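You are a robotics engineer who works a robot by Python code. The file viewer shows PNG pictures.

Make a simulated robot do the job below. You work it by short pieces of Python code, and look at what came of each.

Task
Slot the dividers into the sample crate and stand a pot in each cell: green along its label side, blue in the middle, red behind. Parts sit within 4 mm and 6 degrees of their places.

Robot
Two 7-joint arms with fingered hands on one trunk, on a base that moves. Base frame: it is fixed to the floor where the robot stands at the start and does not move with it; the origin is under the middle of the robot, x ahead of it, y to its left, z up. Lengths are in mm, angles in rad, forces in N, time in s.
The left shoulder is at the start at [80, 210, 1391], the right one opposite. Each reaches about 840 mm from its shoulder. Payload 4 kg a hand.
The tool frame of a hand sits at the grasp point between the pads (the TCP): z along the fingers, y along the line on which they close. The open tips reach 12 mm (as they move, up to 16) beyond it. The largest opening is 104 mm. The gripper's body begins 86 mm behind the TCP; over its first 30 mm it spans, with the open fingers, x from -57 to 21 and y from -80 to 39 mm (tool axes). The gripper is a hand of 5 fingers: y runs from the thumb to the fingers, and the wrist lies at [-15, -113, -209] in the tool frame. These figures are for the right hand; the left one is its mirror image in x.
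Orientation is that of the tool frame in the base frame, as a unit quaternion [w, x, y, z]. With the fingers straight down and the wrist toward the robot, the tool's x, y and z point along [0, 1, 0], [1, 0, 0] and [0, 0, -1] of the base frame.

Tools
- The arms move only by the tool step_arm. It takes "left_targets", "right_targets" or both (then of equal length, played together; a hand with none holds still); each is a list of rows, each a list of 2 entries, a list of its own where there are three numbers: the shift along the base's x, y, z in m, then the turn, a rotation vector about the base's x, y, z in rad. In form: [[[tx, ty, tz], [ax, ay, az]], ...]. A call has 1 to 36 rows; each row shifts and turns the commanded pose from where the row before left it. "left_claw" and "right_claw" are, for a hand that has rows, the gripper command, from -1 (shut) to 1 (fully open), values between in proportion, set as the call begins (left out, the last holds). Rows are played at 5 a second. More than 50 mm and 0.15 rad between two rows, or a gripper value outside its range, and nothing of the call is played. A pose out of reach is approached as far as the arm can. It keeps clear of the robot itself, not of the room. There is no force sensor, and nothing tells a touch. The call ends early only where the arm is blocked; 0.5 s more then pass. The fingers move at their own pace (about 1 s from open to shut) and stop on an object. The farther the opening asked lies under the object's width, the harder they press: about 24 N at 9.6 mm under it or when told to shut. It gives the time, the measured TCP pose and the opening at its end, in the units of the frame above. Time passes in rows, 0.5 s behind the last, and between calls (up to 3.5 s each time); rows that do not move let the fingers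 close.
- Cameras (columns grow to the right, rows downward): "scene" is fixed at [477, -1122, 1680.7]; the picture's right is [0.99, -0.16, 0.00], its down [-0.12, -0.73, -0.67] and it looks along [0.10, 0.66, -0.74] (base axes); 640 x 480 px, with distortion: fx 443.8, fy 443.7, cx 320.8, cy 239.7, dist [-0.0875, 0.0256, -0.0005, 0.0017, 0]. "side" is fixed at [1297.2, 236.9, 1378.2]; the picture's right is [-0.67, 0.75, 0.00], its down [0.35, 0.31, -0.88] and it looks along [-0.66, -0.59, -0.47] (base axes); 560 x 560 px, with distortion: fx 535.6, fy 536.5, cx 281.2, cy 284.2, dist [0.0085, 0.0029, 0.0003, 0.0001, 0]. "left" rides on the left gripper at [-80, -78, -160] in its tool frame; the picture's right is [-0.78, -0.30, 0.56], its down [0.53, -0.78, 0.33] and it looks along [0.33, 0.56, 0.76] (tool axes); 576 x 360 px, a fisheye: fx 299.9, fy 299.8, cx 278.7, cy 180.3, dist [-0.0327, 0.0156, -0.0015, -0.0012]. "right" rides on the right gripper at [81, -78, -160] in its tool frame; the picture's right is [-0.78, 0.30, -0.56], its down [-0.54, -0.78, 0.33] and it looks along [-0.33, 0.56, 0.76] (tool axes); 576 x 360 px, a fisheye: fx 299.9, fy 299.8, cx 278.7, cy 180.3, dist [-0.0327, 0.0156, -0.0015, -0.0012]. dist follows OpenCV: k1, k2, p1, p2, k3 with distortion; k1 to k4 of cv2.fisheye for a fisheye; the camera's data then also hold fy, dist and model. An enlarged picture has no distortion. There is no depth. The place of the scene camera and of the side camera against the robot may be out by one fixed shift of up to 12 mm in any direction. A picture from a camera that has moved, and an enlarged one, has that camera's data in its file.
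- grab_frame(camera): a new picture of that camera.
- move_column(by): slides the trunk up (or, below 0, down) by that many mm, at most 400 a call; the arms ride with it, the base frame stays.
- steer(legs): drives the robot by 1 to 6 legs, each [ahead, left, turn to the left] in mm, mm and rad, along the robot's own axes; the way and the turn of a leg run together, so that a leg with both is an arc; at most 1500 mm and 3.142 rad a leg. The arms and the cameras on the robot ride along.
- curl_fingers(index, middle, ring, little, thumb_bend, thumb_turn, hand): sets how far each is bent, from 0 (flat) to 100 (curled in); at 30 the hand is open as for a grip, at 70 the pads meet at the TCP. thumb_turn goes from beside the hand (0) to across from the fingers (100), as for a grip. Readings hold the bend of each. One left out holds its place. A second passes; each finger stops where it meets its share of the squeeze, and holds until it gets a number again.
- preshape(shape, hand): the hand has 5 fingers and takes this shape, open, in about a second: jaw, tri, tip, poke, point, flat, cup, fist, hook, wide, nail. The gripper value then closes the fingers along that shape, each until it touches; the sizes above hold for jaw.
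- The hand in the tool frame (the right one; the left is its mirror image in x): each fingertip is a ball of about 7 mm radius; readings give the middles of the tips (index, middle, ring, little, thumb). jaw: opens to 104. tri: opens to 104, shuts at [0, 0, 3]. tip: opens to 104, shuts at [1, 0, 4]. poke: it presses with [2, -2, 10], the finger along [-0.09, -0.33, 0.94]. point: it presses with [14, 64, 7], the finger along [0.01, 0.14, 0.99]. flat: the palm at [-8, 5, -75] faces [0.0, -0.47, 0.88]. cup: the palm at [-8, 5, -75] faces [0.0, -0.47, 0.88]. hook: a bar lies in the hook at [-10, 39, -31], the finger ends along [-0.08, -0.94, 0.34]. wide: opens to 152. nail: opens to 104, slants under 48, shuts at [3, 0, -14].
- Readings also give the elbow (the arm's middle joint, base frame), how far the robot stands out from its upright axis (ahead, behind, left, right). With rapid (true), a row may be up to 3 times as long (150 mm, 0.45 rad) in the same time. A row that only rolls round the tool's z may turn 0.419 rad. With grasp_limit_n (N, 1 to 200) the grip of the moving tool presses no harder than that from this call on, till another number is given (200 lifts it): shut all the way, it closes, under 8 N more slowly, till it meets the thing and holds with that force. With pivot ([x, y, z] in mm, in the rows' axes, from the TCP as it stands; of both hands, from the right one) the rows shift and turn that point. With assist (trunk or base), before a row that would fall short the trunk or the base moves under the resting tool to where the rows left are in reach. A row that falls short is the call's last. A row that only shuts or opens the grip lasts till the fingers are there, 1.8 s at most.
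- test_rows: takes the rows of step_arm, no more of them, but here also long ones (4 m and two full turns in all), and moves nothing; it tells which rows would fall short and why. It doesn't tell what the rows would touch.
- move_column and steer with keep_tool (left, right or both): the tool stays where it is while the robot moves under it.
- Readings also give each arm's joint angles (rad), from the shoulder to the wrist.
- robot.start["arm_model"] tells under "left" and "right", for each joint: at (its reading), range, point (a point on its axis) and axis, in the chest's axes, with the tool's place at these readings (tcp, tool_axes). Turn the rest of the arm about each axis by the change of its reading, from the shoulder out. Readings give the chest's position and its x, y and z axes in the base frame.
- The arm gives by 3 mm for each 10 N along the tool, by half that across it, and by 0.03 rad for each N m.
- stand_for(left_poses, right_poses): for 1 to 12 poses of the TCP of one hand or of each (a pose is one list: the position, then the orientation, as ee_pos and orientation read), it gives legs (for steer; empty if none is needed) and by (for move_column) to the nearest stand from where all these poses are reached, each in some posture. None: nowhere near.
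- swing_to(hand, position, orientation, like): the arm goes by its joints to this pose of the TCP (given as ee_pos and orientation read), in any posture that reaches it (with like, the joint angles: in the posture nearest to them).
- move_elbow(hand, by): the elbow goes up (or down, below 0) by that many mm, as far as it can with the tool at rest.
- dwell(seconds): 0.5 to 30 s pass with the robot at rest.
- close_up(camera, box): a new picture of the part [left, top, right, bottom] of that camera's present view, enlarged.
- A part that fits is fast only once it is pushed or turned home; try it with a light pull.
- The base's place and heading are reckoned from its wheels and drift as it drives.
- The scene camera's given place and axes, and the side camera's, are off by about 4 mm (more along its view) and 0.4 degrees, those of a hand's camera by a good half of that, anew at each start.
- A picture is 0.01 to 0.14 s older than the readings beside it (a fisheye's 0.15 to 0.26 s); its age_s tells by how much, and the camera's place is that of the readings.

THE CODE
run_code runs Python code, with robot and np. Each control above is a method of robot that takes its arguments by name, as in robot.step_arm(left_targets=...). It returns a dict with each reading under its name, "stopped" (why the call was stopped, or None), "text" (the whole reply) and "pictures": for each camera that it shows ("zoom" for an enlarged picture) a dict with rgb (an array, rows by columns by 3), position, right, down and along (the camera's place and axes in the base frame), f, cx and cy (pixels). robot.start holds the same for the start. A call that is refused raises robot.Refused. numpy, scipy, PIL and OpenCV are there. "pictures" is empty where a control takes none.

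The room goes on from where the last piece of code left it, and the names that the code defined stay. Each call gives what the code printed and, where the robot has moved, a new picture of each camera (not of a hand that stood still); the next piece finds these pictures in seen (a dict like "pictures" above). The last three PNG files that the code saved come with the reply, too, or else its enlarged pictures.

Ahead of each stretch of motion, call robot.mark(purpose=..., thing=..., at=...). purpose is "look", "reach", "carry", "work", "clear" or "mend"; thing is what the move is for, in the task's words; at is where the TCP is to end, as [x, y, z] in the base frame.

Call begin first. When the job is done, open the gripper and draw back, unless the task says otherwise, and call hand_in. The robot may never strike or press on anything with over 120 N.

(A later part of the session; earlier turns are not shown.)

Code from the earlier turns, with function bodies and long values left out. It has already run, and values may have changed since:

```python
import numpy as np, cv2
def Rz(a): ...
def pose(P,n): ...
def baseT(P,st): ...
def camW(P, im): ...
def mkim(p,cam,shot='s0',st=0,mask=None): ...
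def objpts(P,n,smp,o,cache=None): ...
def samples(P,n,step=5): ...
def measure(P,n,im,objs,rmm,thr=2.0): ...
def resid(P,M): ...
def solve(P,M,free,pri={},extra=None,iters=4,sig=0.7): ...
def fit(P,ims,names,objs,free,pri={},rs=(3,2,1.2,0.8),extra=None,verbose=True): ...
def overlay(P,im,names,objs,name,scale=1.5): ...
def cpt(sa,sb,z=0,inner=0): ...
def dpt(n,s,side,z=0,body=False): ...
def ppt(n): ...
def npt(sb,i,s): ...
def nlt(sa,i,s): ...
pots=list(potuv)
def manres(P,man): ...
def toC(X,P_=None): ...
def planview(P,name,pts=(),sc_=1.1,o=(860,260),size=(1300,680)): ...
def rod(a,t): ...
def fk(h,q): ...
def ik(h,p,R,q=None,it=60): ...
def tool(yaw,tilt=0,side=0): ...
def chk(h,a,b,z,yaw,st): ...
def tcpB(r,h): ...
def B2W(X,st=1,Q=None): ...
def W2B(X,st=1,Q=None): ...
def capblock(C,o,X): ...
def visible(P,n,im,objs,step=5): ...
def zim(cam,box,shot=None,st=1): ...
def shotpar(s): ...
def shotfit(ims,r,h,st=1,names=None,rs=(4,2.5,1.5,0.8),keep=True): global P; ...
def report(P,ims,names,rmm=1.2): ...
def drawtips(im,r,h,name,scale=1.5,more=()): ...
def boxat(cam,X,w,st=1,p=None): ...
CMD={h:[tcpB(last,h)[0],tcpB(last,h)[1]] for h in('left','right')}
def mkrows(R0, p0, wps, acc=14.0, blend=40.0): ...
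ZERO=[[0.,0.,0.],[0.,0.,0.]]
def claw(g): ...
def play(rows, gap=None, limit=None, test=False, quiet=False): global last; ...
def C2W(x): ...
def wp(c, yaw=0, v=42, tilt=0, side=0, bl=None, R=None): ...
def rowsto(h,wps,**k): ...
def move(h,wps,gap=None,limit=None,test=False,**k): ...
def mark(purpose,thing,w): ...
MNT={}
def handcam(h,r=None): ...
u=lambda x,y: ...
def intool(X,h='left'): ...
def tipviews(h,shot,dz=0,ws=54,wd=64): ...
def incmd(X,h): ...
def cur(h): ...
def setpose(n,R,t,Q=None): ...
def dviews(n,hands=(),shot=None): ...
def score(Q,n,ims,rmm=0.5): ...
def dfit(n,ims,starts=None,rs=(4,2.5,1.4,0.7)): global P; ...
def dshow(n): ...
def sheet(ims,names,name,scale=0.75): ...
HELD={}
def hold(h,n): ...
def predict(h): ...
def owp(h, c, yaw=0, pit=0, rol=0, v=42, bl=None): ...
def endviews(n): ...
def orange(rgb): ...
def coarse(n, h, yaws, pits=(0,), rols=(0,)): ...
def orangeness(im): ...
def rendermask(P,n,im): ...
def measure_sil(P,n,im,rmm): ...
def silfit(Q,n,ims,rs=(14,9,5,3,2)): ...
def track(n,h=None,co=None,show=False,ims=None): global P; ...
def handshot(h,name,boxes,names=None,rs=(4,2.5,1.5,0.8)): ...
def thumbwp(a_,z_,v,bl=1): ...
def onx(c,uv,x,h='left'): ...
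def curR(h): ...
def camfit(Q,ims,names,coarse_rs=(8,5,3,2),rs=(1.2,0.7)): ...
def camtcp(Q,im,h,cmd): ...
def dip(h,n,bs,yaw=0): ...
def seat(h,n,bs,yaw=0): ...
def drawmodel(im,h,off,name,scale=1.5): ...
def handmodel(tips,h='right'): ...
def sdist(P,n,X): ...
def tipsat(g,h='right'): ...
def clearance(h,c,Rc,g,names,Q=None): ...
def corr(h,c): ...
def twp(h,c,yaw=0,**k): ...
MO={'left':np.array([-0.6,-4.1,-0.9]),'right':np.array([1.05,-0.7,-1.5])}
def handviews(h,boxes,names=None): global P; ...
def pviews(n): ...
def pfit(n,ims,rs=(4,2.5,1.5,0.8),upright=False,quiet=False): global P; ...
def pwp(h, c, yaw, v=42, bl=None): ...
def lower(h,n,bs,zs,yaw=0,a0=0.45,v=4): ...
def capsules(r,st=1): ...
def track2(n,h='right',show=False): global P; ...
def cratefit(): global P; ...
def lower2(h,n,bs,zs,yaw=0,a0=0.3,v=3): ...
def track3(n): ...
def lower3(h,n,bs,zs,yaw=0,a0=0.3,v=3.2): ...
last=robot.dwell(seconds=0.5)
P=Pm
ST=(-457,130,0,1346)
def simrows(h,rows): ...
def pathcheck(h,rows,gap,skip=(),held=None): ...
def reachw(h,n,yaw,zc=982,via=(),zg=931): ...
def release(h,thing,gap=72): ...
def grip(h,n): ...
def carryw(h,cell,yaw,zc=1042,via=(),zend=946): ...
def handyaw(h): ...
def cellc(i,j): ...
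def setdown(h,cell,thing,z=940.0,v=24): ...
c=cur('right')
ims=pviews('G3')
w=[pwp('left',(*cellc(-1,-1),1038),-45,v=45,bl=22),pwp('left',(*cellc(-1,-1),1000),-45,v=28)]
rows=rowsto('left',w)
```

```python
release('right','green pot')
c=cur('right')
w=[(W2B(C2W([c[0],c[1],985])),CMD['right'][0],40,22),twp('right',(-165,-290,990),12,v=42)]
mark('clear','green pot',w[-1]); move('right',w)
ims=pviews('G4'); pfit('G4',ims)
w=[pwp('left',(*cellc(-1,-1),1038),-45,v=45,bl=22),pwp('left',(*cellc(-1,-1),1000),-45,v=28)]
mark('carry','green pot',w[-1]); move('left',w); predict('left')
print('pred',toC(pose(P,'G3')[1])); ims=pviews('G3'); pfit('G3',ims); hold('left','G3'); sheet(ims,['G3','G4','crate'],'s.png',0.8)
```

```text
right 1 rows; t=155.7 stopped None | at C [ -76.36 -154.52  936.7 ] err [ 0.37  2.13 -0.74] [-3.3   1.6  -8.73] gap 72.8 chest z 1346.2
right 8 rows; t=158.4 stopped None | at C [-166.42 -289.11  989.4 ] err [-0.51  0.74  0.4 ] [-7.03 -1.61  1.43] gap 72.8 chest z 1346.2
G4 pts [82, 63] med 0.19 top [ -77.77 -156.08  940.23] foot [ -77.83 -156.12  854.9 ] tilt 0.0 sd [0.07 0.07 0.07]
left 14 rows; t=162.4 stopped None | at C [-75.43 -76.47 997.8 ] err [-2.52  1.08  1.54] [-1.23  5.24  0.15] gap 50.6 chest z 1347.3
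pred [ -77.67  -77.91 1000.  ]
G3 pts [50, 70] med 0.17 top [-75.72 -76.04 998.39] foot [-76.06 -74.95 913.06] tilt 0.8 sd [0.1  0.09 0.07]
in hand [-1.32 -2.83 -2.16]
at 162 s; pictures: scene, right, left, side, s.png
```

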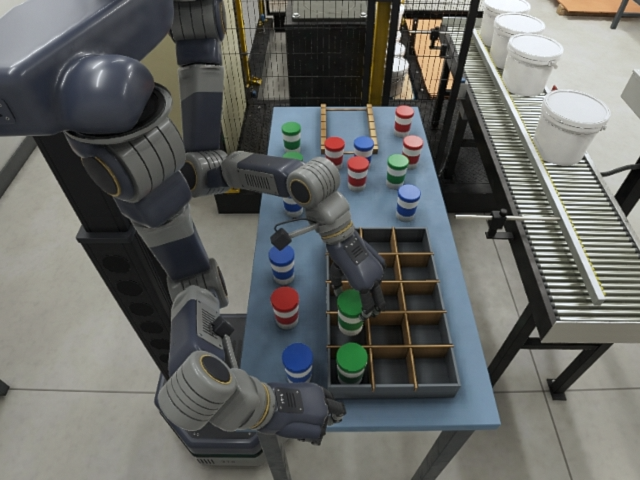

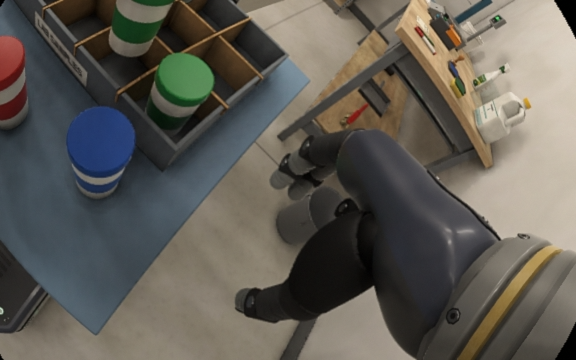

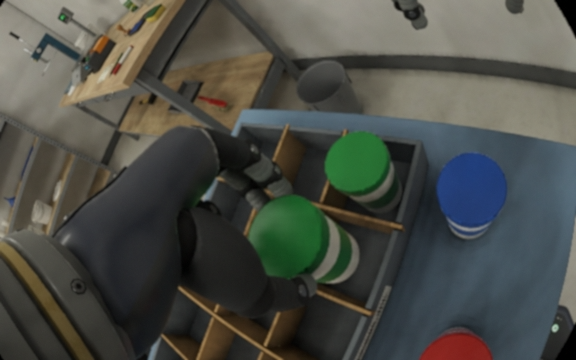

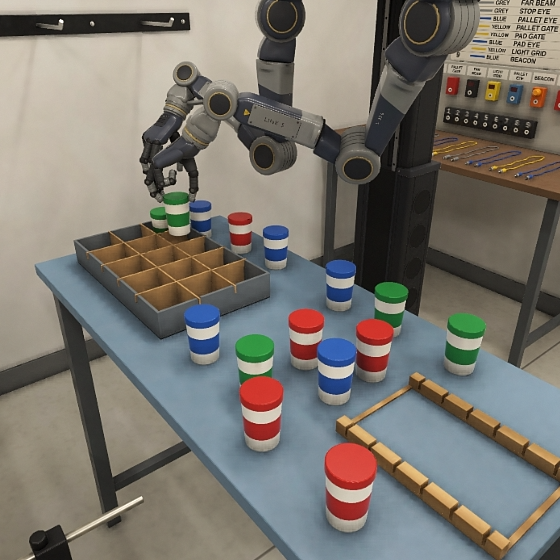

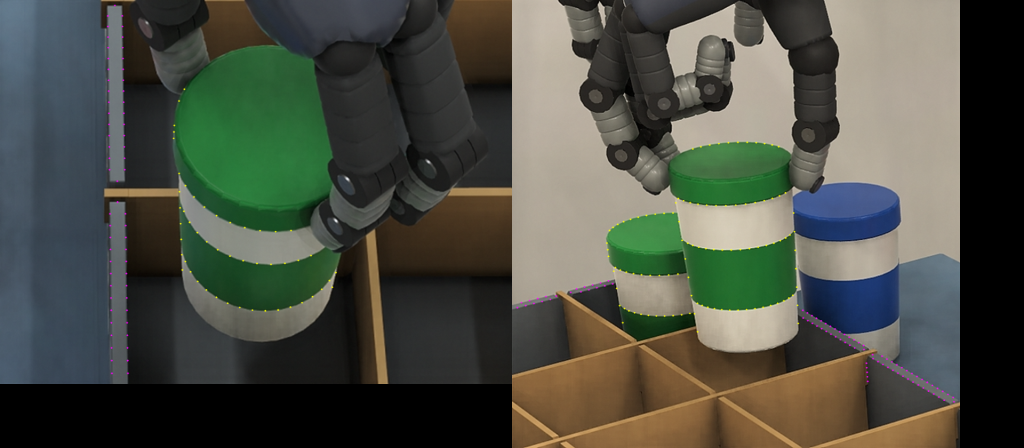

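```python
ims=setdown('left',cellc(-1,-1),'green pot',z=939.6); sheet(ims,['G3','G4','crate'],'s.png',0.8)
w=reachw('left','G2',-45,zc=985); rows=rowsto('left',w); play({'left':rows},test=True); pathcheck('left',rows,72)
```

```text
left 4 rows; t=163.5 stopped None | at C [-77.88 -77.66 938.5 ] err [-2.92  1.86  1.  ] [-0.    5.43  3.91] gap 50.6 chest z 1345.9
G3 pts [42, 47] med 0.16 top [-77.69 -77.34 940.21] foot [-77.48 -77.25 854.88] tilt 0.2 sd [0.1  0.1  0.08]
off cell: top [-0.02  0.57] foot [0.19 0.66]
17 rows: every row is in reach
left fingertips at the last pose, as now bent (base frame): [[566.0, -200.0, 928.0], [581.0, -189.0, 927.0], [571.0, -149.0, 991.0], [579.0, -141.0, 997.0], [534.0, -140.0, 929.0]]
hand clear {'G3': 4.7, 'G4': 9.9, 'G2': 6.6} | pot clear {}
at 163 s; pictures: scene, left, side, s.png
```

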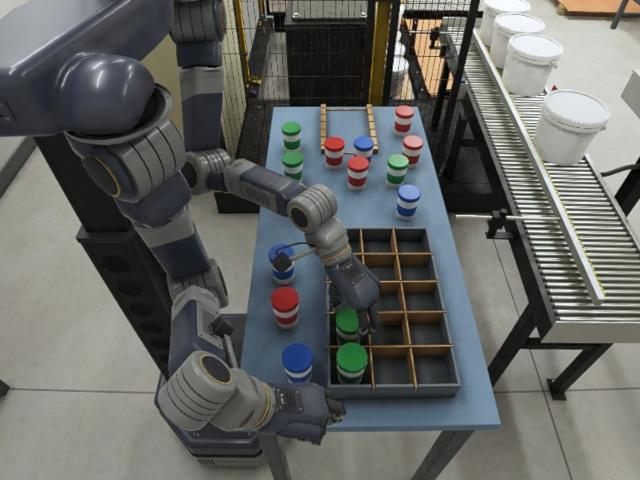

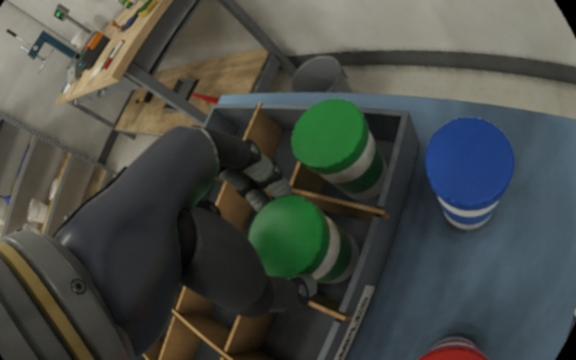

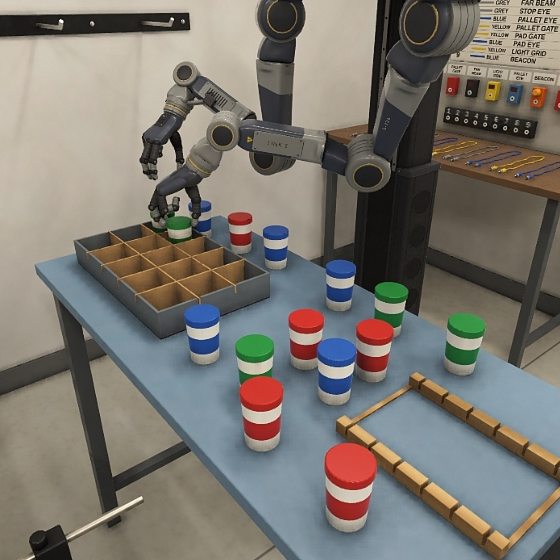

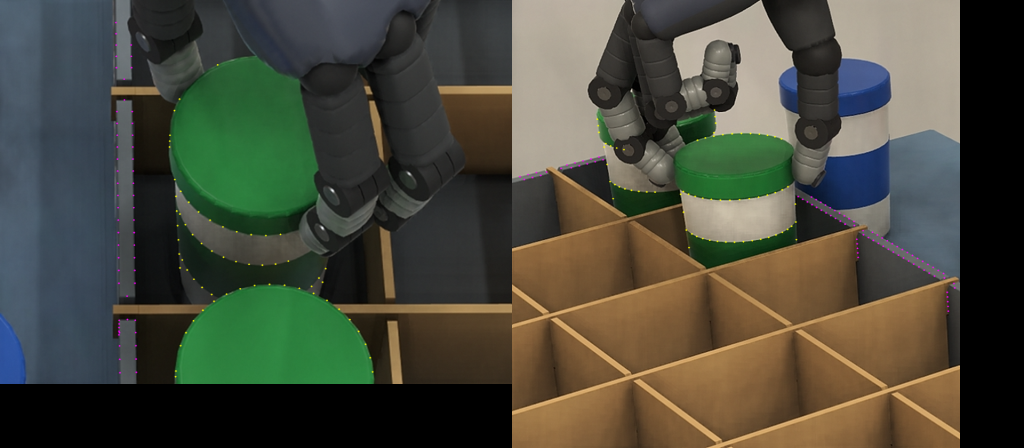

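```python
def fetch(h,n,yaw,thing,prev=None,zg=931,**k):
    if prev: release(h,prev)
    w=reachw(h,n,yaw,zc=985,zg=zg,**k); mark('reach',thing,w[-1]); move(h,w)
    print('elbow',toC(B2W(np.array(last[h+'_elbow']))))
fetch('left','G2',-45,'green pot',prev='green pot')
ims=pviews('G2'); pfit('G2',ims); sheet(ims,['G2'],'s.png',0.8)
pfit('G3',pviews('G3'))
```

```text
left 1 rows; t=164.8 stopped None | at C [-77.96 -77.77 938.2 ] err [-3.02  1.76  0.7 ] [-0.    5.43  3.91] gap 74.3 chest z 1345.9
left 17 rows; t=169.1 stopped None | at C [-208.32  430.81  931.6 ] err [-2.38  1.42  1.3 ] [ 1.93  6.94 -0.42] gap 74.4 chest z 1347.2
elbow [-571.86  460.4  1157.4 ]
G2 pts [55, 61] med 0.13 top [-210.88  428.29  935.04] foot [-210.92  428.29  849.71] tilt 0.0 sd [0.1  0.09 0.07]
G3 pts [73, 61] med 0.19 top [-77.46 -77.15 940.21] foot [-77.43 -77.47 854.88] tilt 0.2 sd [0.08 0.07 0.07]
at 169 s; pictures: scene, left, side, s.png
```

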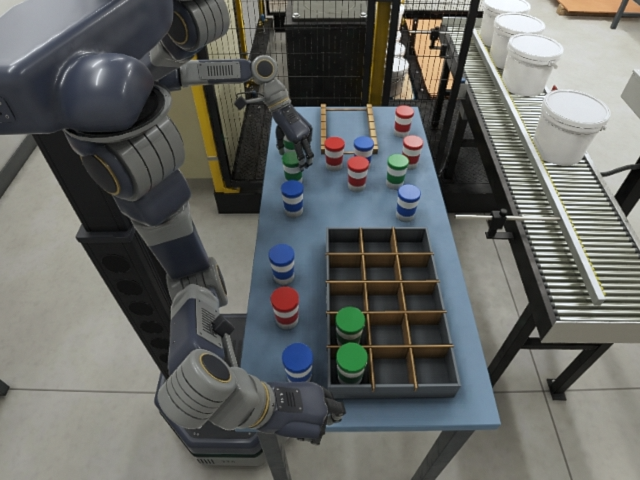

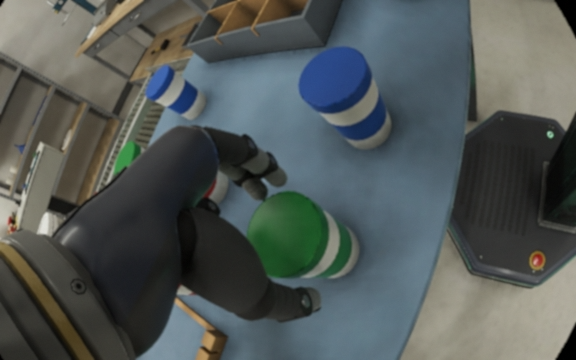

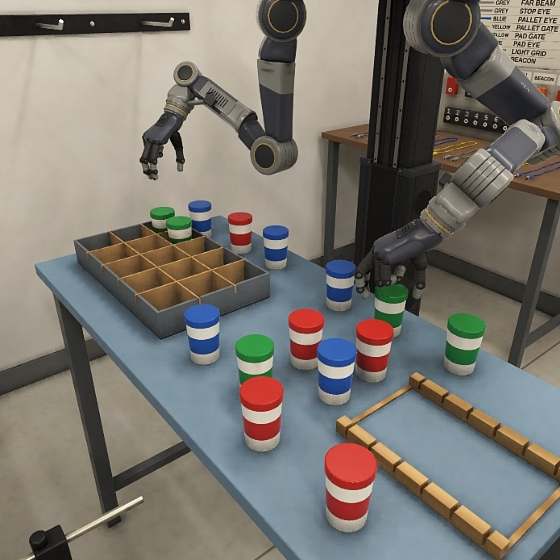

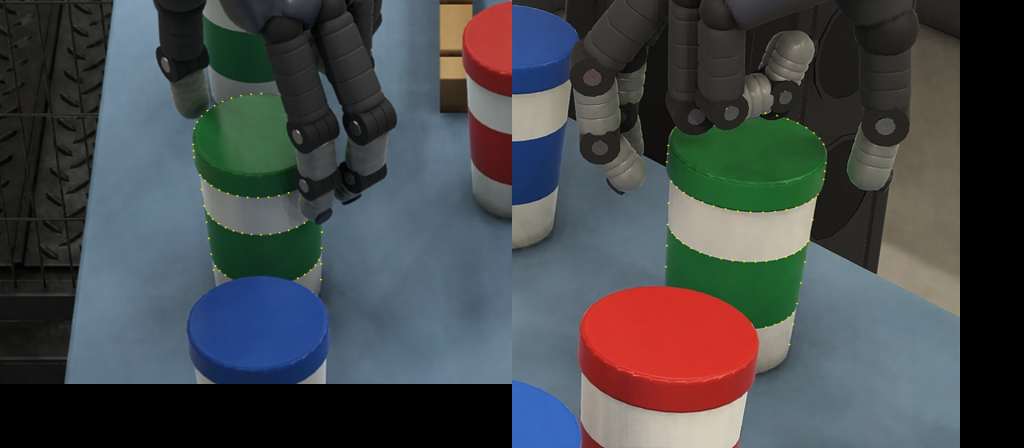

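```python
def carry(h,cell,yaw,thing,zend=950,zc=1042,via=(),dry=False):
    n=HELD[h][0]; t=toC(pose(P,n)[1]); d=(corr(h,[cell[0],cell[1],0])-corr(h,t))[:2]
    w=carryw(h,np.array(cell)-d,yaw,zc=zc,zend=zend+1.5,via=via); rows=rowsto(h,w)
    txt=robot.test_rows(**{h+'_targets':rows})['text']; print(len(rows),txt.splitlines()[0]); pathcheck(h,rows,50,held=n)
    if dry or 'every row is in reach' not in txt: print(txt); return None
    mark('carry',thing,w[-1]); play({h:rows}); predict(h)
    for i,k in enumerate('xy'): P[n+'.'+k]+=(Rz(P['crate.yaw'])@[d[0],d[1],0])[i]
    P[n+'.z']-=1.5
    ims=pviews(n); pfit(n,ims); hold(h,n); print('off',toC(pose(P,n)[1])[:2]-cell); return ims
ims=grip('left','G2')
ims=carry('left',cellc(-1,0),-45,'green pot'); sheet(ims,['G2','G3','crate'],'s.png',0.8)
```

```text
left 1 rows; t=170.4 stopped None | at C [-208.09  430.64  931.3 ] err [-2.18  1.22  1.  ] [ 1.31  8.85 -2.32] gap 50.6 chest z 1347.2
G2 pts [52, 51] med 0.14 top [-210.92  427.71  935.05] foot [-211.02  427.78  849.72] tilt 0.1 sd [0.11 0.1  0.07]
in hand [-5.11 -2.2  -4.75]
tips [[-9.3, 32.8, 3.3], [8.7, 30.9, 3.9], [24.6, -6.5, -60.7], [36.4, -7.0, -66.1], [0.1, -34.0, 3.6]]
18 every row is in reach
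hand clear {'G3': 15.1} | pot clear {'B1': 21.8, 'crate': 9.7, 'G3': 20.0}
left 18 rows; t=175.2 stopped None | at C [-75.69   0.08 948.9 ] err [-1.45 -1.02  2.15] [ 4.09  4.11 -2.32] gap 50.8 chest z 1346.8
G2 pts [44, 51] med 0.14 top [-79.    -0.97 949.65] foot [-75.9    2.65 864.45] tilt 3.2 sd [0.1  0.1  0.07]
in hand [-4.85 -1.63 -2.89]
off [-1.34 -0.82]
at 175 s; pictures: scene, left, side, s.png
```

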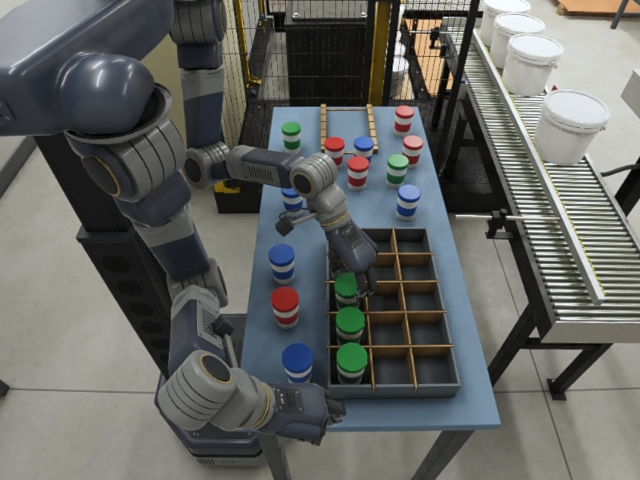

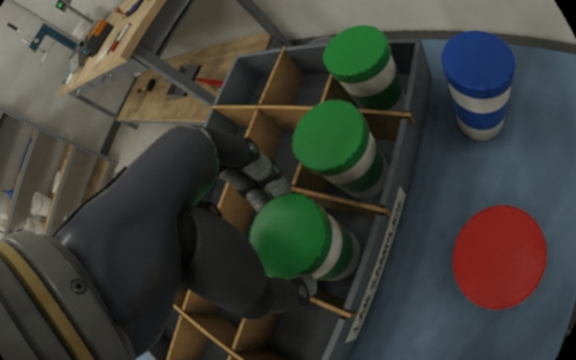

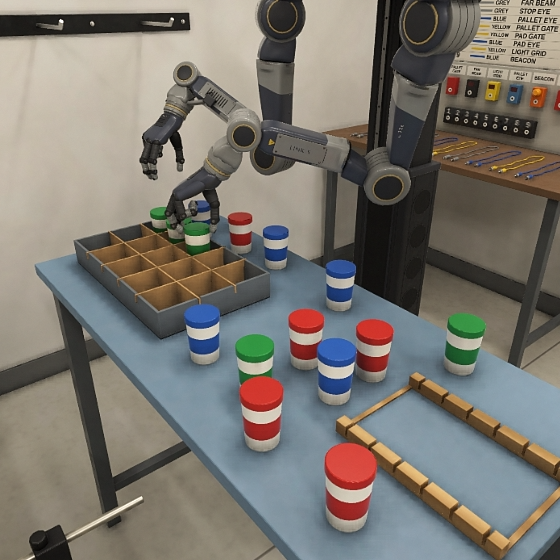

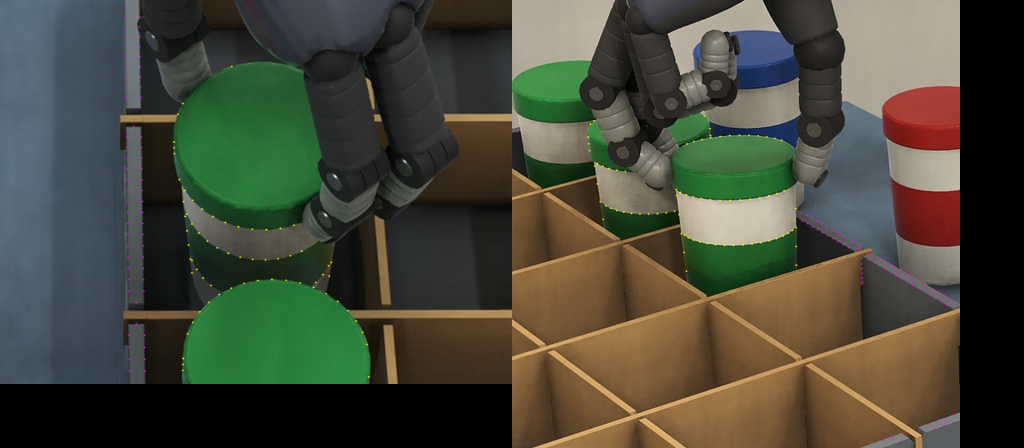

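```python
ims=setdown('left',cellc(-1,0),'green pot',z=939.6,v=6); sheet(ims,['G2','G3','crate'],'s.png',0.8)
for y in (-15,-5,5):
    w=reachw('left','G1',y,zc=985); rows=rowsto('left',w); play({'left':rows},test=True); pathcheck('left',rows,72)
```

```text
left 3 rows; t=176.3 stopped None | at C [-75.92   1.56 940.8 ] err [-2.76 -0.02  4.35] [2.84 6.21 0.02] gap 50.8 chest z 1346.8
G2 pts [43, 49] med 0.19 top [-77.78   1.22 940.97] foot [-76.11   3.17 855.68] tilt 1.7 sd [0.1  0.1  0.08]
off cell: top [-0.11  1.37] foot [1.56 3.32]
19 rows: every row is in reach
left fingertips at the last pose, as now bent (base frame): [[593.0, -47.0, 928.0], [599.0, -30.0, 928.0], [570.0, 1.0, 992.0], [575.0, 12.0, 998.0], [535.0, -10.0, 929.0]]
hand clear {'G2': 5.6, 'G3': 11.8, 'G1': 6.6} | pot clear {}
19 rows: every row is in reach
left fingertips at the last pose, as now bent (base frame): [[596.0, -42.0, 928.0], [599.0, -24.0, 928.0], [566.0, 1.0, 992.0], [568.0, 13.0, 998.0], [533.0, -16.0, 929.0]]
hand clear {'G2': 5.6, 'G3': 11.8, 'G1': 6.6} | pot clear {}
19 rows: every row is in reach
left fingertips at the last pose, as now bent (base frame): [[599.0, -36.0, 928.0], [599.0, -18.0, 928.0], [561.0, 1.0, 992.0], [562.0, 13.0, 998.0], [531.0, -22.0, 929.0]]
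hand clear {'G2': 5.6, 'G3': 11.8, 'G1': 6.6} | pot clear {}
at 176 s; pictures: scene, left, side, s.png
```

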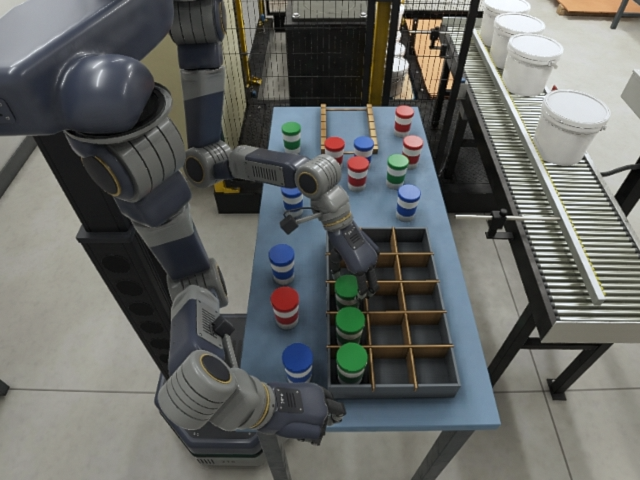

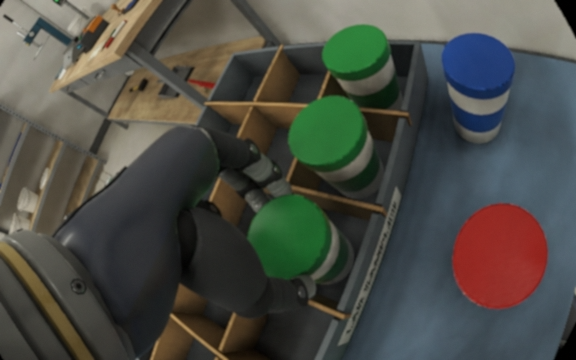

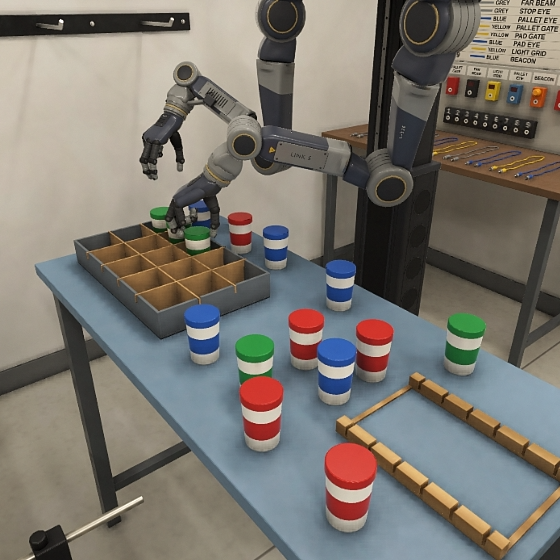

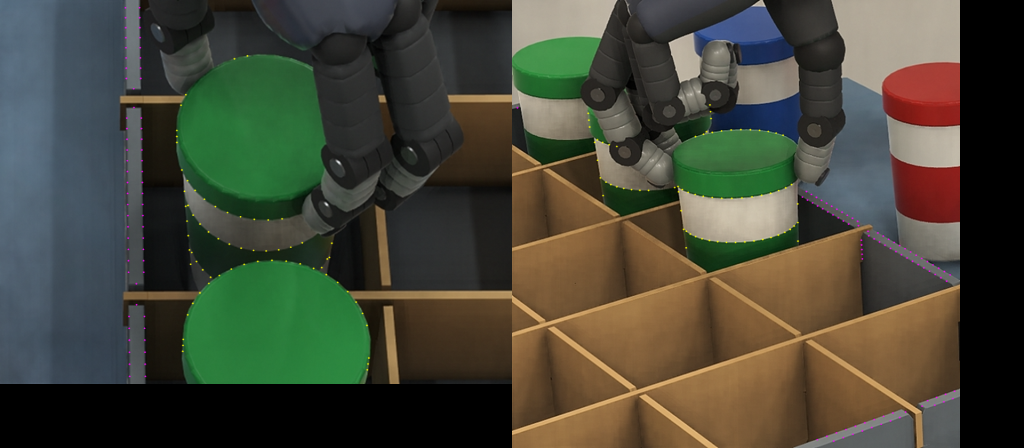

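```python
def shiftw(h,d,v=6,bl=None):
    out=(CMD[h][1]+(W2B(C2W(np.array(d,float)))-W2B(C2W(np.zeros(3)))),CMD[h][0],v); return out+((bl,) if bl is not None else ())
def footoff(n,cell):
    R,t=pose(P,n); return toC(t)[:2]-cell,toC(t+R@[0,0,-P['pH']])[:2]-cell
hold('left','G2')
w=[shiftw('left',(0,0,3.5),v=5,bl=1),shiftw('left',(-0.7,-2.3,4.5),v=5)]
mark('mend','green pot',w[-1]); move('left',w); predict('left'); ims=pviews('G2'); pfit('G2',ims); hold('left','G2'); print(footoff('G2',cellc(-1,0)))
```

```text
in hand [-4.04 -2.67 -4.32]
left 2 rows; t=177.2 stopped None | at C [-77.9   -0.67 942.6 ] err [-4.02  0.25  1.65] [ 0.84  5.54 -3.73] gap 50.9 chest z 1346.7
G2 pts [42, 50] med 0.18 top [-79.43  -1.13 942.56] foot [-78.1    1.47 857.28] tilt 2.0 sd [0.1  0.1  0.08]
in hand [-4.59 -3.32 -1.38]
(array([-1.77, -0.98]), array([-0.43,  1.62]))
at 177 s; pictures: scene, side, 977_zoom.png, 978_zoom.png
```

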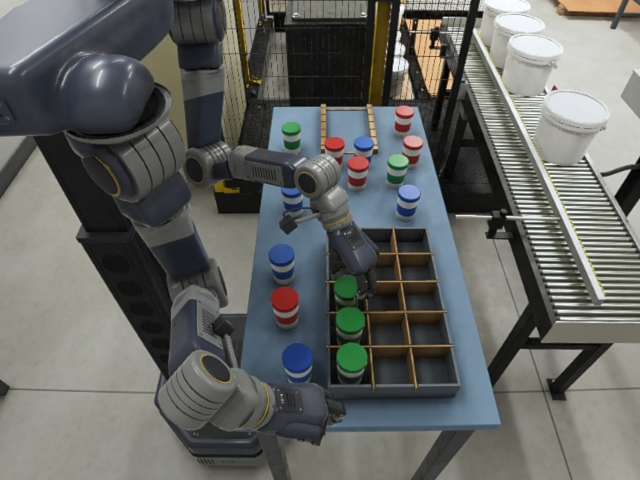

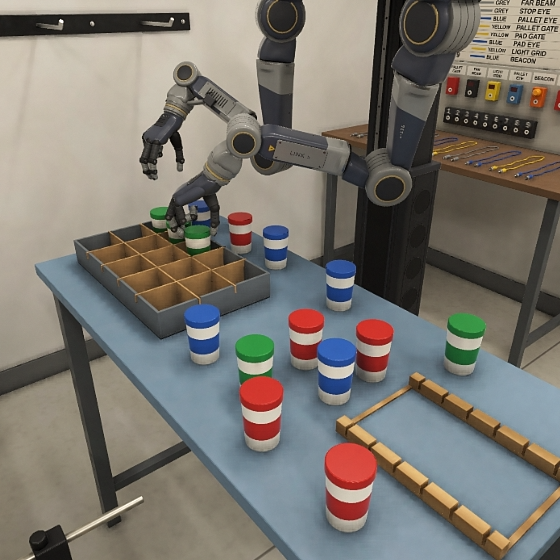

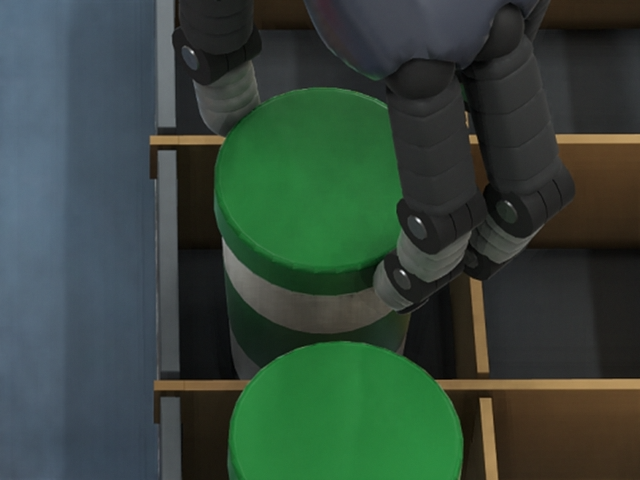

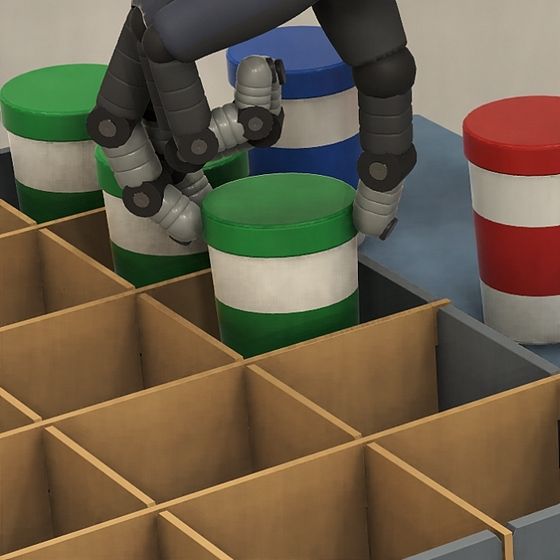

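```python
def setdown(h,cell,thing,z=939.4,v=6):
    n=HELD[h][0]; to,fo=footoff(n,cell); d=-(0.85*fo+0.15*to); dz=z-toC(pose(P,n)[1])[2]
    w=[shiftw(h,(d[0],d[1],dz*0.3),v=v,bl=2),shiftw(h,(d[0],d[1],dz),v=v)]
    mark('carry',thing,w[-1]); move(h,w); predict(h); P[n+'.z']=max(P[n+'.z'],5.0); ims=pviews(n); pfit(n,ims)
    to,fo=footoff(n,cell); print('off cell: top',to,'foot',fo); return ims
ims=setdown('left',cellc(-1,0),'green pot',z=939.6)
```

```text
left 1 rows; t=177.7 stopped None | at C [-76.29  -1.93 940.5 ] err [-3.06  0.07  2.51] [ 1.46  3.64 -3.7 ] gap 51.0 chest z 1346.8
G2 pts [35, 49] med 0.20 top [-79.19  -2.6  940.77] foot [-79.05  -0.97 855.45] tilt 1.1 sd [0.1  0.1  0.08]
off cell: top [-1.53 -2.45] foot [-1.38 -0.82]
at 178 s; pictures: scene, side, 981_zoom.png, 982_zoom.png
```

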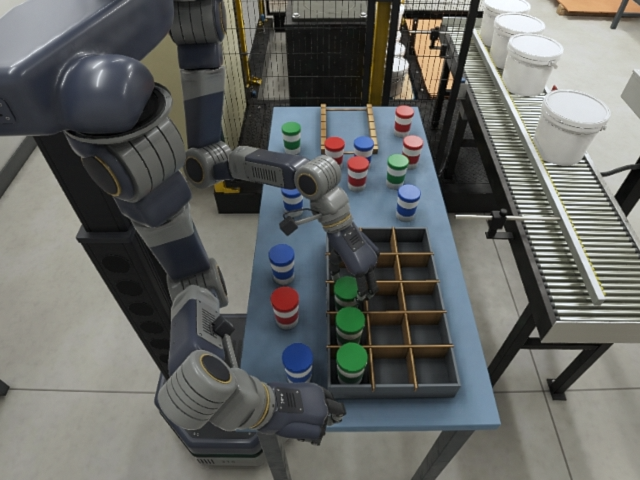

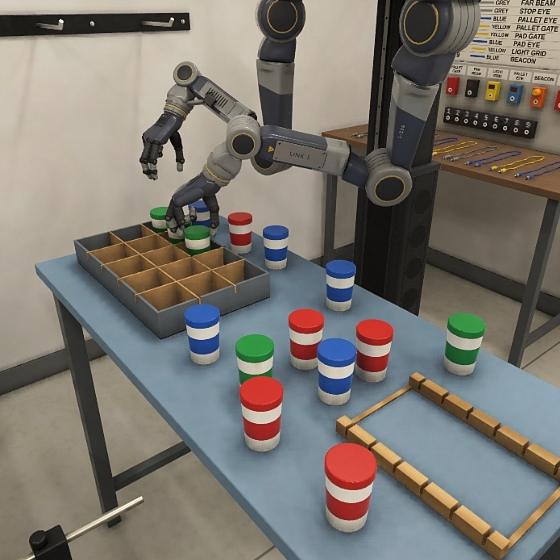

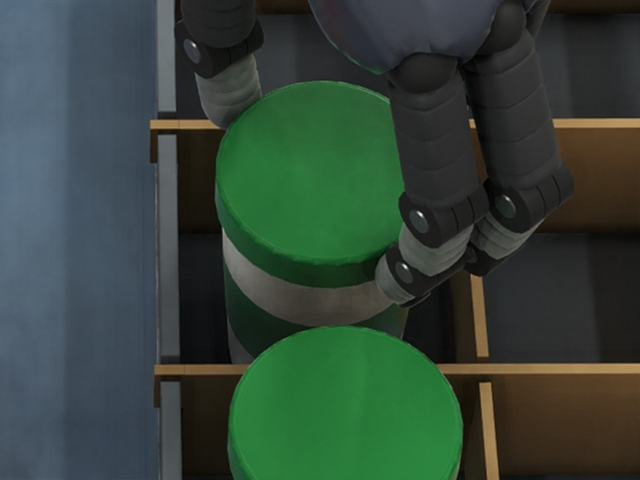

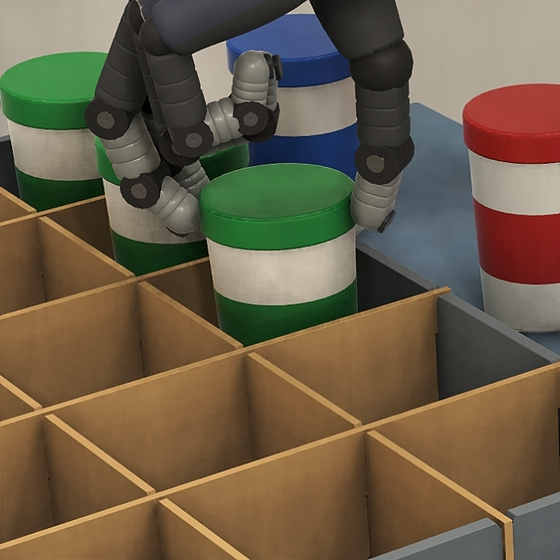

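```python
fetch('left','G1',-10,'green pot',prev='green pot',zg=951)
pfit('G2',pviews('G2'))
def hbox(h,X,w):
    Rh=Rz(0.0045)@baseT(P,1)[0]@CMD[h][0]; th=C2W(cur(h)+corr(h,cur(h)))-Rh@MO[h]
    Rc=MNT[h][0]@Rh.T; oc=th+Rh@MNT[h][1]; v=Rc@(X-oc); th_=np.arctan2(np.hypot(v[0],v[1]),v[2]); r=299.9*th_*(1-0.0327*th_**2+0.0156*th_**4)
    u=np.array([278.7,180.3])+r*v[:2]/max(np.hypot(v[0],v[1]),1e-9); return u,np.linalg.norm(v)
def aim(h,n,show=True):
    # the hand's true place from its camera, against the pots it sees
    boxes=[];names=[n]
    cand=sorted([m for m in pots if m not in [v[0] for v in HELD.values()]],key=lambda m:np.linalg.norm(toC(pose(P,m)[1])-cur(h)))
    for m in cand:
        u,d=hbox(h,pose(P,m)[1]-[0,0,30],0); w=int(np.clip(110*230/d,60,125))
        if not(20<u[0]<556 and 20<u[1]<340): continue
        ux=u[0] if h=='right' else 557-u[0]
        if m!=n and ux>290 and u[1]>120: continue
        l=int(np.clip(u[0]-w/2,0,576-w)); t=int(np.clip(u[1]-w/2,0,360-w)); boxes.append([l,t,l+w,t+w]); names.append(m)
        if len(boxes)==4: break
    names=list(dict.fromkeys(names)); hv,tr=handviews(h,boxes,names=names+['crate'])
    if show: sheet(hv,names,'s.png',0.55)
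    d=toC(pose(P,n)[1])-tr; print('pot - tcp',d); return d,tr
d,tr=aim('left','G1')
```

```text
left 1 rows; t=179.1 stopped None | at C [-76.24  -1.62 939.8 ] err [-2.96  0.37  1.81] [ 0.84  5.54 -3.73] gap 74.6 chest z 1346.8
left 18 rows; t=183.6 stopped None | at C [-217.05  574.86  954.  ] err [-1.79  0.97  3.7 ] [-5.58  0.92 -3.61] gap 74.6 chest z 1348.2
elbow [-580.84  443.13 1154.3 ]
G2 pts [67, 64] med 0.24 top [-79.56  -0.88 940.22] foot [-79.6   -1.4  854.89] tilt 0.4 sd [0.08 0.08 0.07]
pts 510 median px 0.38 in1px 0.92
sd [0.08 0.09 0.1  0.27 0.38 0.22] rot [ 1.55 -5.26 -0.14] true tcp [-221.83  573.5   951.73] true-cmd [-6.69 -0.67  1.43] expected [-5.78 -1.47  0.7 ]
pot - tcp [  0.92  -0.83 -16.55]
at 184 s; pictures: scene, left, side, s.png
```

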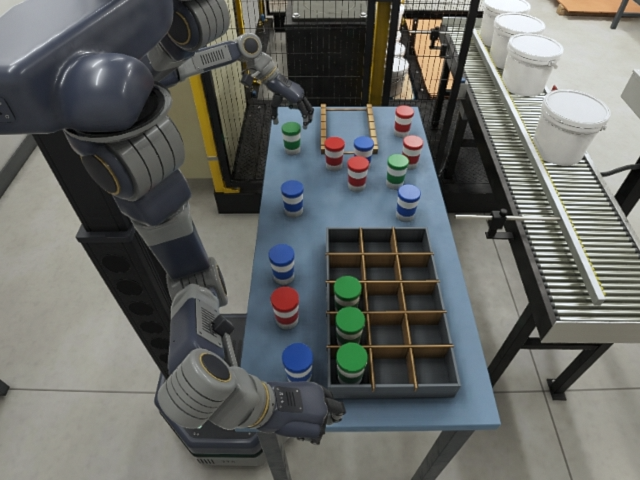

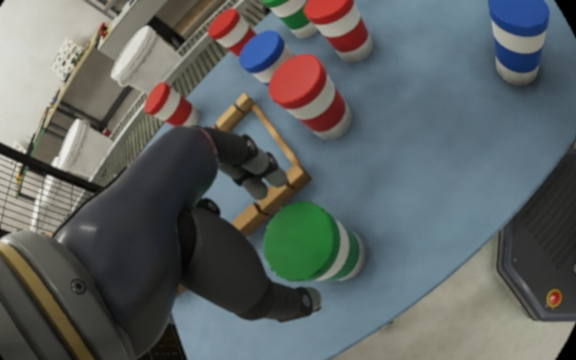

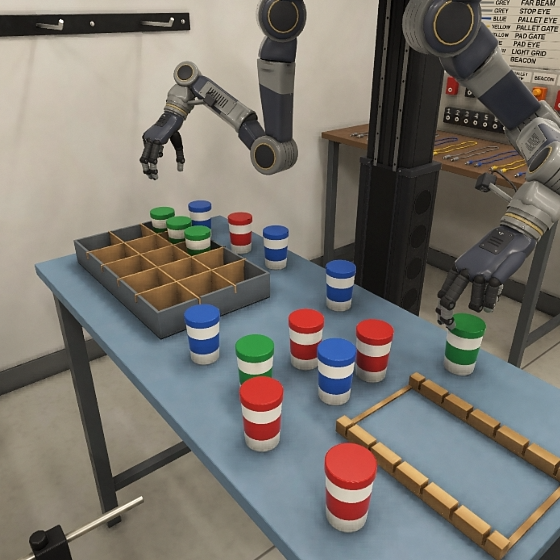

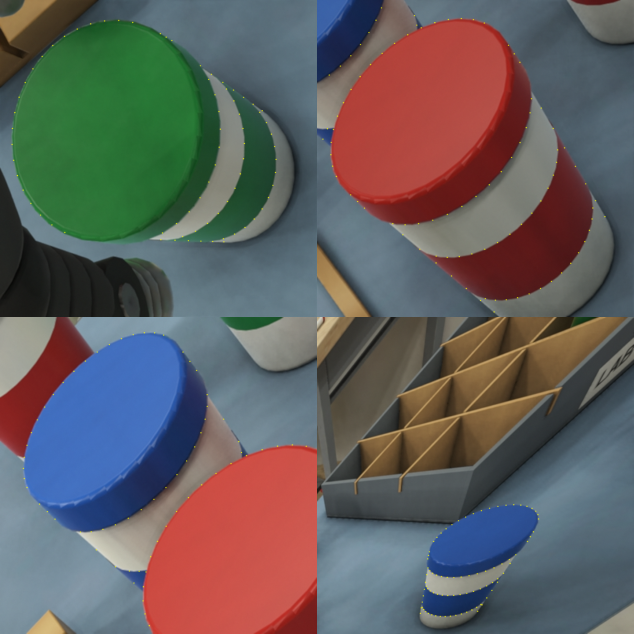

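```python
def take(h,n,thing,d,tr,zg=930.3,gap=48.5):
    w=[shiftw(h,(d[0],d[1],zg-tr[2]),v=20)]; mark('reach',thing,w[-1]); move(h,w)
    play({h:[ZERO]},{h:gap}); ims=pviews(n); pfit(n,ims); hold(h,n); print('tips',last[h+'_fingertips']); return ims
ims=take('left','G1','green pot',d,tr)
ims=carry('left',cellc(-1,1),-45,'green pot'); sheet(ims,['G1','G2','crate'],'s.png',0.8)
```

```text
left 2 rows; t=184.4 stopped None | at C [-216.44  574.14  931.2 ] err [-2.07  1.13  2.33] [-7.21 -0.24 -3.61] gap 74.6 chest z 1348.2
left 1 rows; t=185.7 stopped None | at C [-216.78  574.39  931.2 ] err [-2.37  1.43  2.33] [-7.21 -0.24 -3.61] gap 49.1 chest z 1348.2
G1 pts [72, 58] med 0.12 top [-219.65  572.47  935.12] foot [-219.94  572.49  849.79] tilt 0.2 sd [0.12 0.09 0.06]
in hand [-1.8  -5.19 -6.24]
tips [[-9.6, 30.7, 3.9], [8.9, 32.3, 4.0], [24.0, -7.8, -60.6], [36.7, -8.2, -65.7], [-0.5, -32.8, 3.0]]
20 every row is in reach
hand clear {'G2': 12.5} | pot clear {'crate': 9.6, 'B1': 22.6, 'G2': 21.4}
left 20 rows; t=191.0 stopped None | at C [-77.7   76.16 947.  ] err [-2.49  2.    1.73] [1.27 6.14 2.09] gap 49.8 chest z 1347.1
G1 pts [41, 49] med 0.16 top [-77.68  76.45 950.91] foot [-78.71  76.89 865.58] tilt 0.8 sd [0.1  0.1  0.08]
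in hand [-0.61 -3.26 -5.64]
off [-0.02 -1.16]
at 191 s; pictures: scene, left, side, s.png
```

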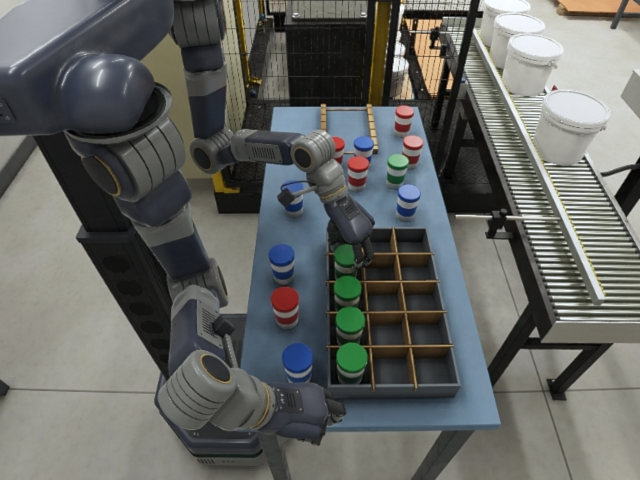

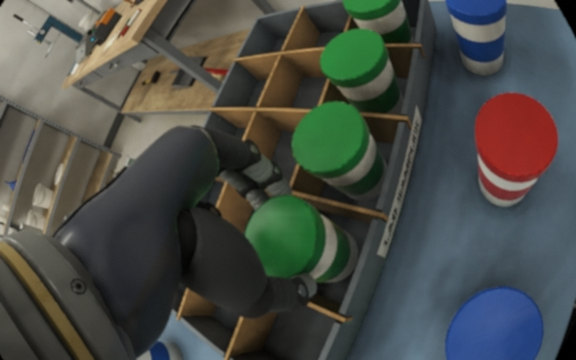

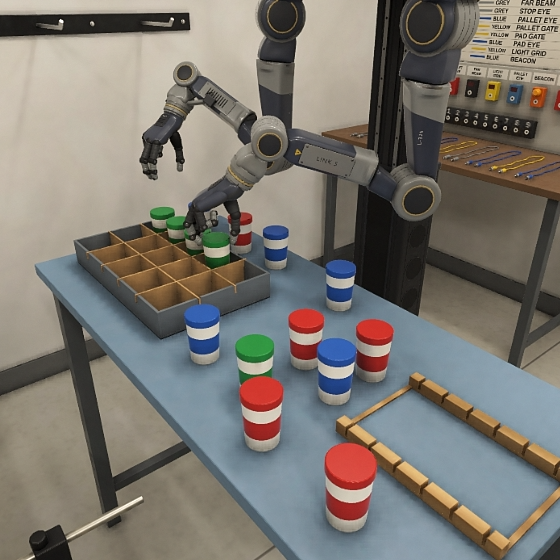

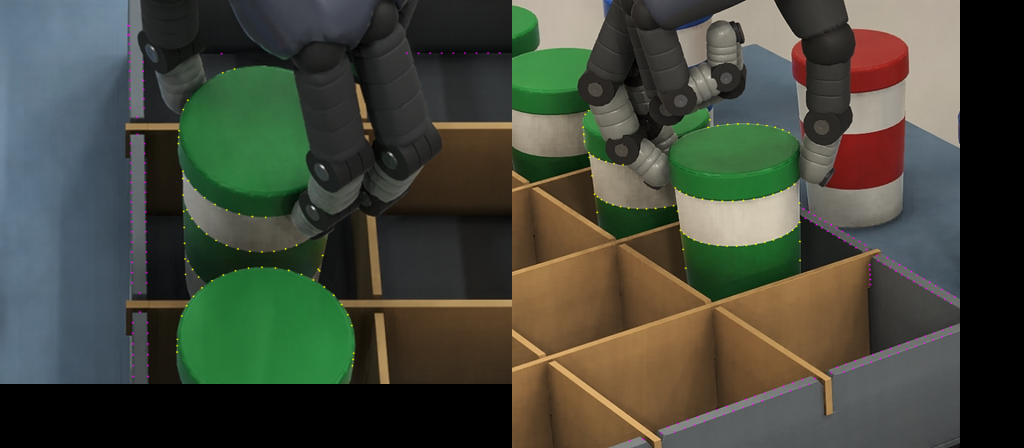

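```python
def placed(n,cell,tol=2.3):
    to,fo=footoff(n,cell); return np.linalg.norm(fo)<tol and toC(pose(P,n)[1])[2]<941.8
def testreach(h,n,yaw,zg=951,**k):
    w=reachw(h,n,yaw,zc=985,zg=zg,**k); rows=rowsto(h,w); txt=robot.test_rows(**{h+'_targets':rows})['text']; print(len(rows),txt.splitlines()[0]); pathcheck(h,rows,72)
    return 'every row is in reach' in txt
ims=setdown('left',cellc(-1,1),'green pot',z=939.8)
if placed('G1',cellc(-1,1)) and testreach('left','G5',-45):
    fetch('left','G5',-45,'green pot',prev='green pot',zg=951); pfit('G1',pviews('G1')); d,tr=aim('left','G5')
```

```text
left 2 rows; t=192.0 stopped None | at C [-77.15  76.55 937.4 ] err [-2.89  1.65  3.23] [-1.91  3.    0.19] gap 50.2 chest z 1347.1
G1 pts [37, 49] med 0.21 top [-77.14  76.8  940.56] foot [-78.99  76.44 855.25] tilt 1.3 sd [0.1  0.11 0.08]
off cell: top [ 0.53 -0.82] foot [-1.32 -1.18]
13 every row is in reach
hand clear {'G1': 5.3, 'G2': 9.2, 'G5': 11.3} | pot clear {}
left 1 rows; t=193.5 stopped None | at C [-76.86  75.99 935.6 ] err [-2.69  1.05  1.43] [1.89 4.25 4.  ] gap 71.7 chest z 1347.1
left 13 rows; t=197.1 stopped None | at C [ 74.56 417.12 952.  ] err [-3.71  1.51  1.7 ] [0.66 4.42 2.1 ] gap 71.8 chest z 1346.6
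elbow [-204.11  298.41 1102.4 ]
G1 pts [66, 64] med 0.20 top [-78.53  76.99 940.16] foot [-78.54  76.62 854.83] tilt 0.2 sd [0.08 0.08 0.07]
pts 204 median px 0.49 in1px 0.83
sd [0.22 0.15 0.15 0.67 1.08 0.35] rot [ 4.56 -2.98 -2.92] true tcp [ 72.12 418.34 951.66] true-cmd [-6.34  2.15  1.36] expected [-5.07 -0.15  0.7 ]
pot - tcp [  1.26  -2.32 -16.48]
at 197 s; pictures: scene, left, side, s.png
```

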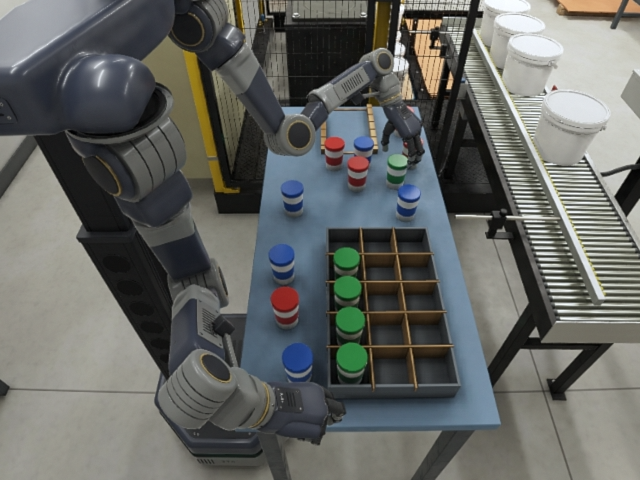

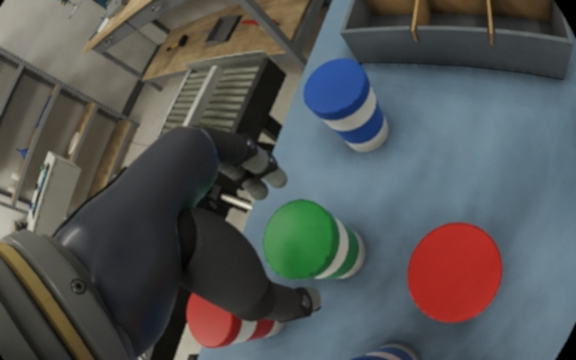

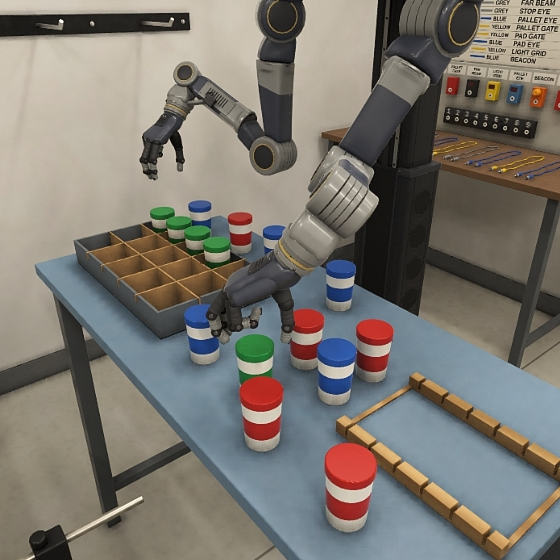

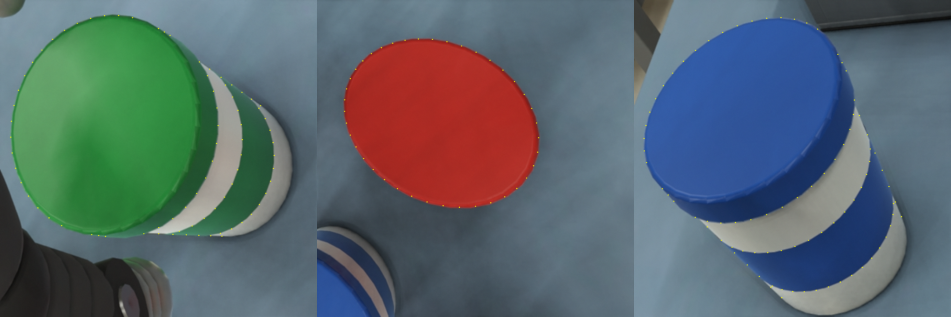

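```python
ims=take('left','G5','green pot',d,tr)
ims=carry('left',cellc(-1,2),-45,'green pot'); sheet(ims,['G5','G1','crate'],'s.png',0.8)
```

```text
left 2 rows; t=197.9 stopped None | at C [ 75.88 413.17 930.5 ] err [-3.91 -0.11  1.56] [0.03 6.32 2.1 ] gap 71.8 chest z 1346.6
left 1 rows; t=199.2 stopped None | at C [ 75.95 413.39 930.8 ] err [-3.81  0.09  1.86] [0.66 4.42 2.1 ] gap 49.3 chest z 1346.6
G5 pts [63, 45] med 0.12 top [ 74.79 414.57 935.26] foot [ 74.42 414.74 849.93] tilt 0.3 sd [0.09 0.09 0.06]
in hand [-3.   -3.99 -6.32]
tips [[-9.3, 30.7, 4.1], [8.3, 33.4, 3.9], [24.9, -6.6, -60.7], [36.1, -6.9, -67.2], [0.4, -33.2, 2.5]]
15 every row is in reach
hand clear {'G1': 14.9} | pot clear {'B5': 27.9, 'crate': 11.0, 'G1': 22.6}
left 15 rows; t=202.5 stopped None | at C [-76.8  155.73 947.4 ] err [-2.84  0.81  2.2 ] [-1.15  9.03  2.09] gap 50.3 chest z 1346.4
G5 pts [43, 49] med 0.12 top [-77.28 155.54 951.32] foot [-79.61 154.86 866.03] tilt 1.6 sd [0.1  0.1  0.07]
in hand [-2.27 -2.52 -6.13]
off [0.39 0.16]
at 203 s; pictures: scene, left, side, s.png
```

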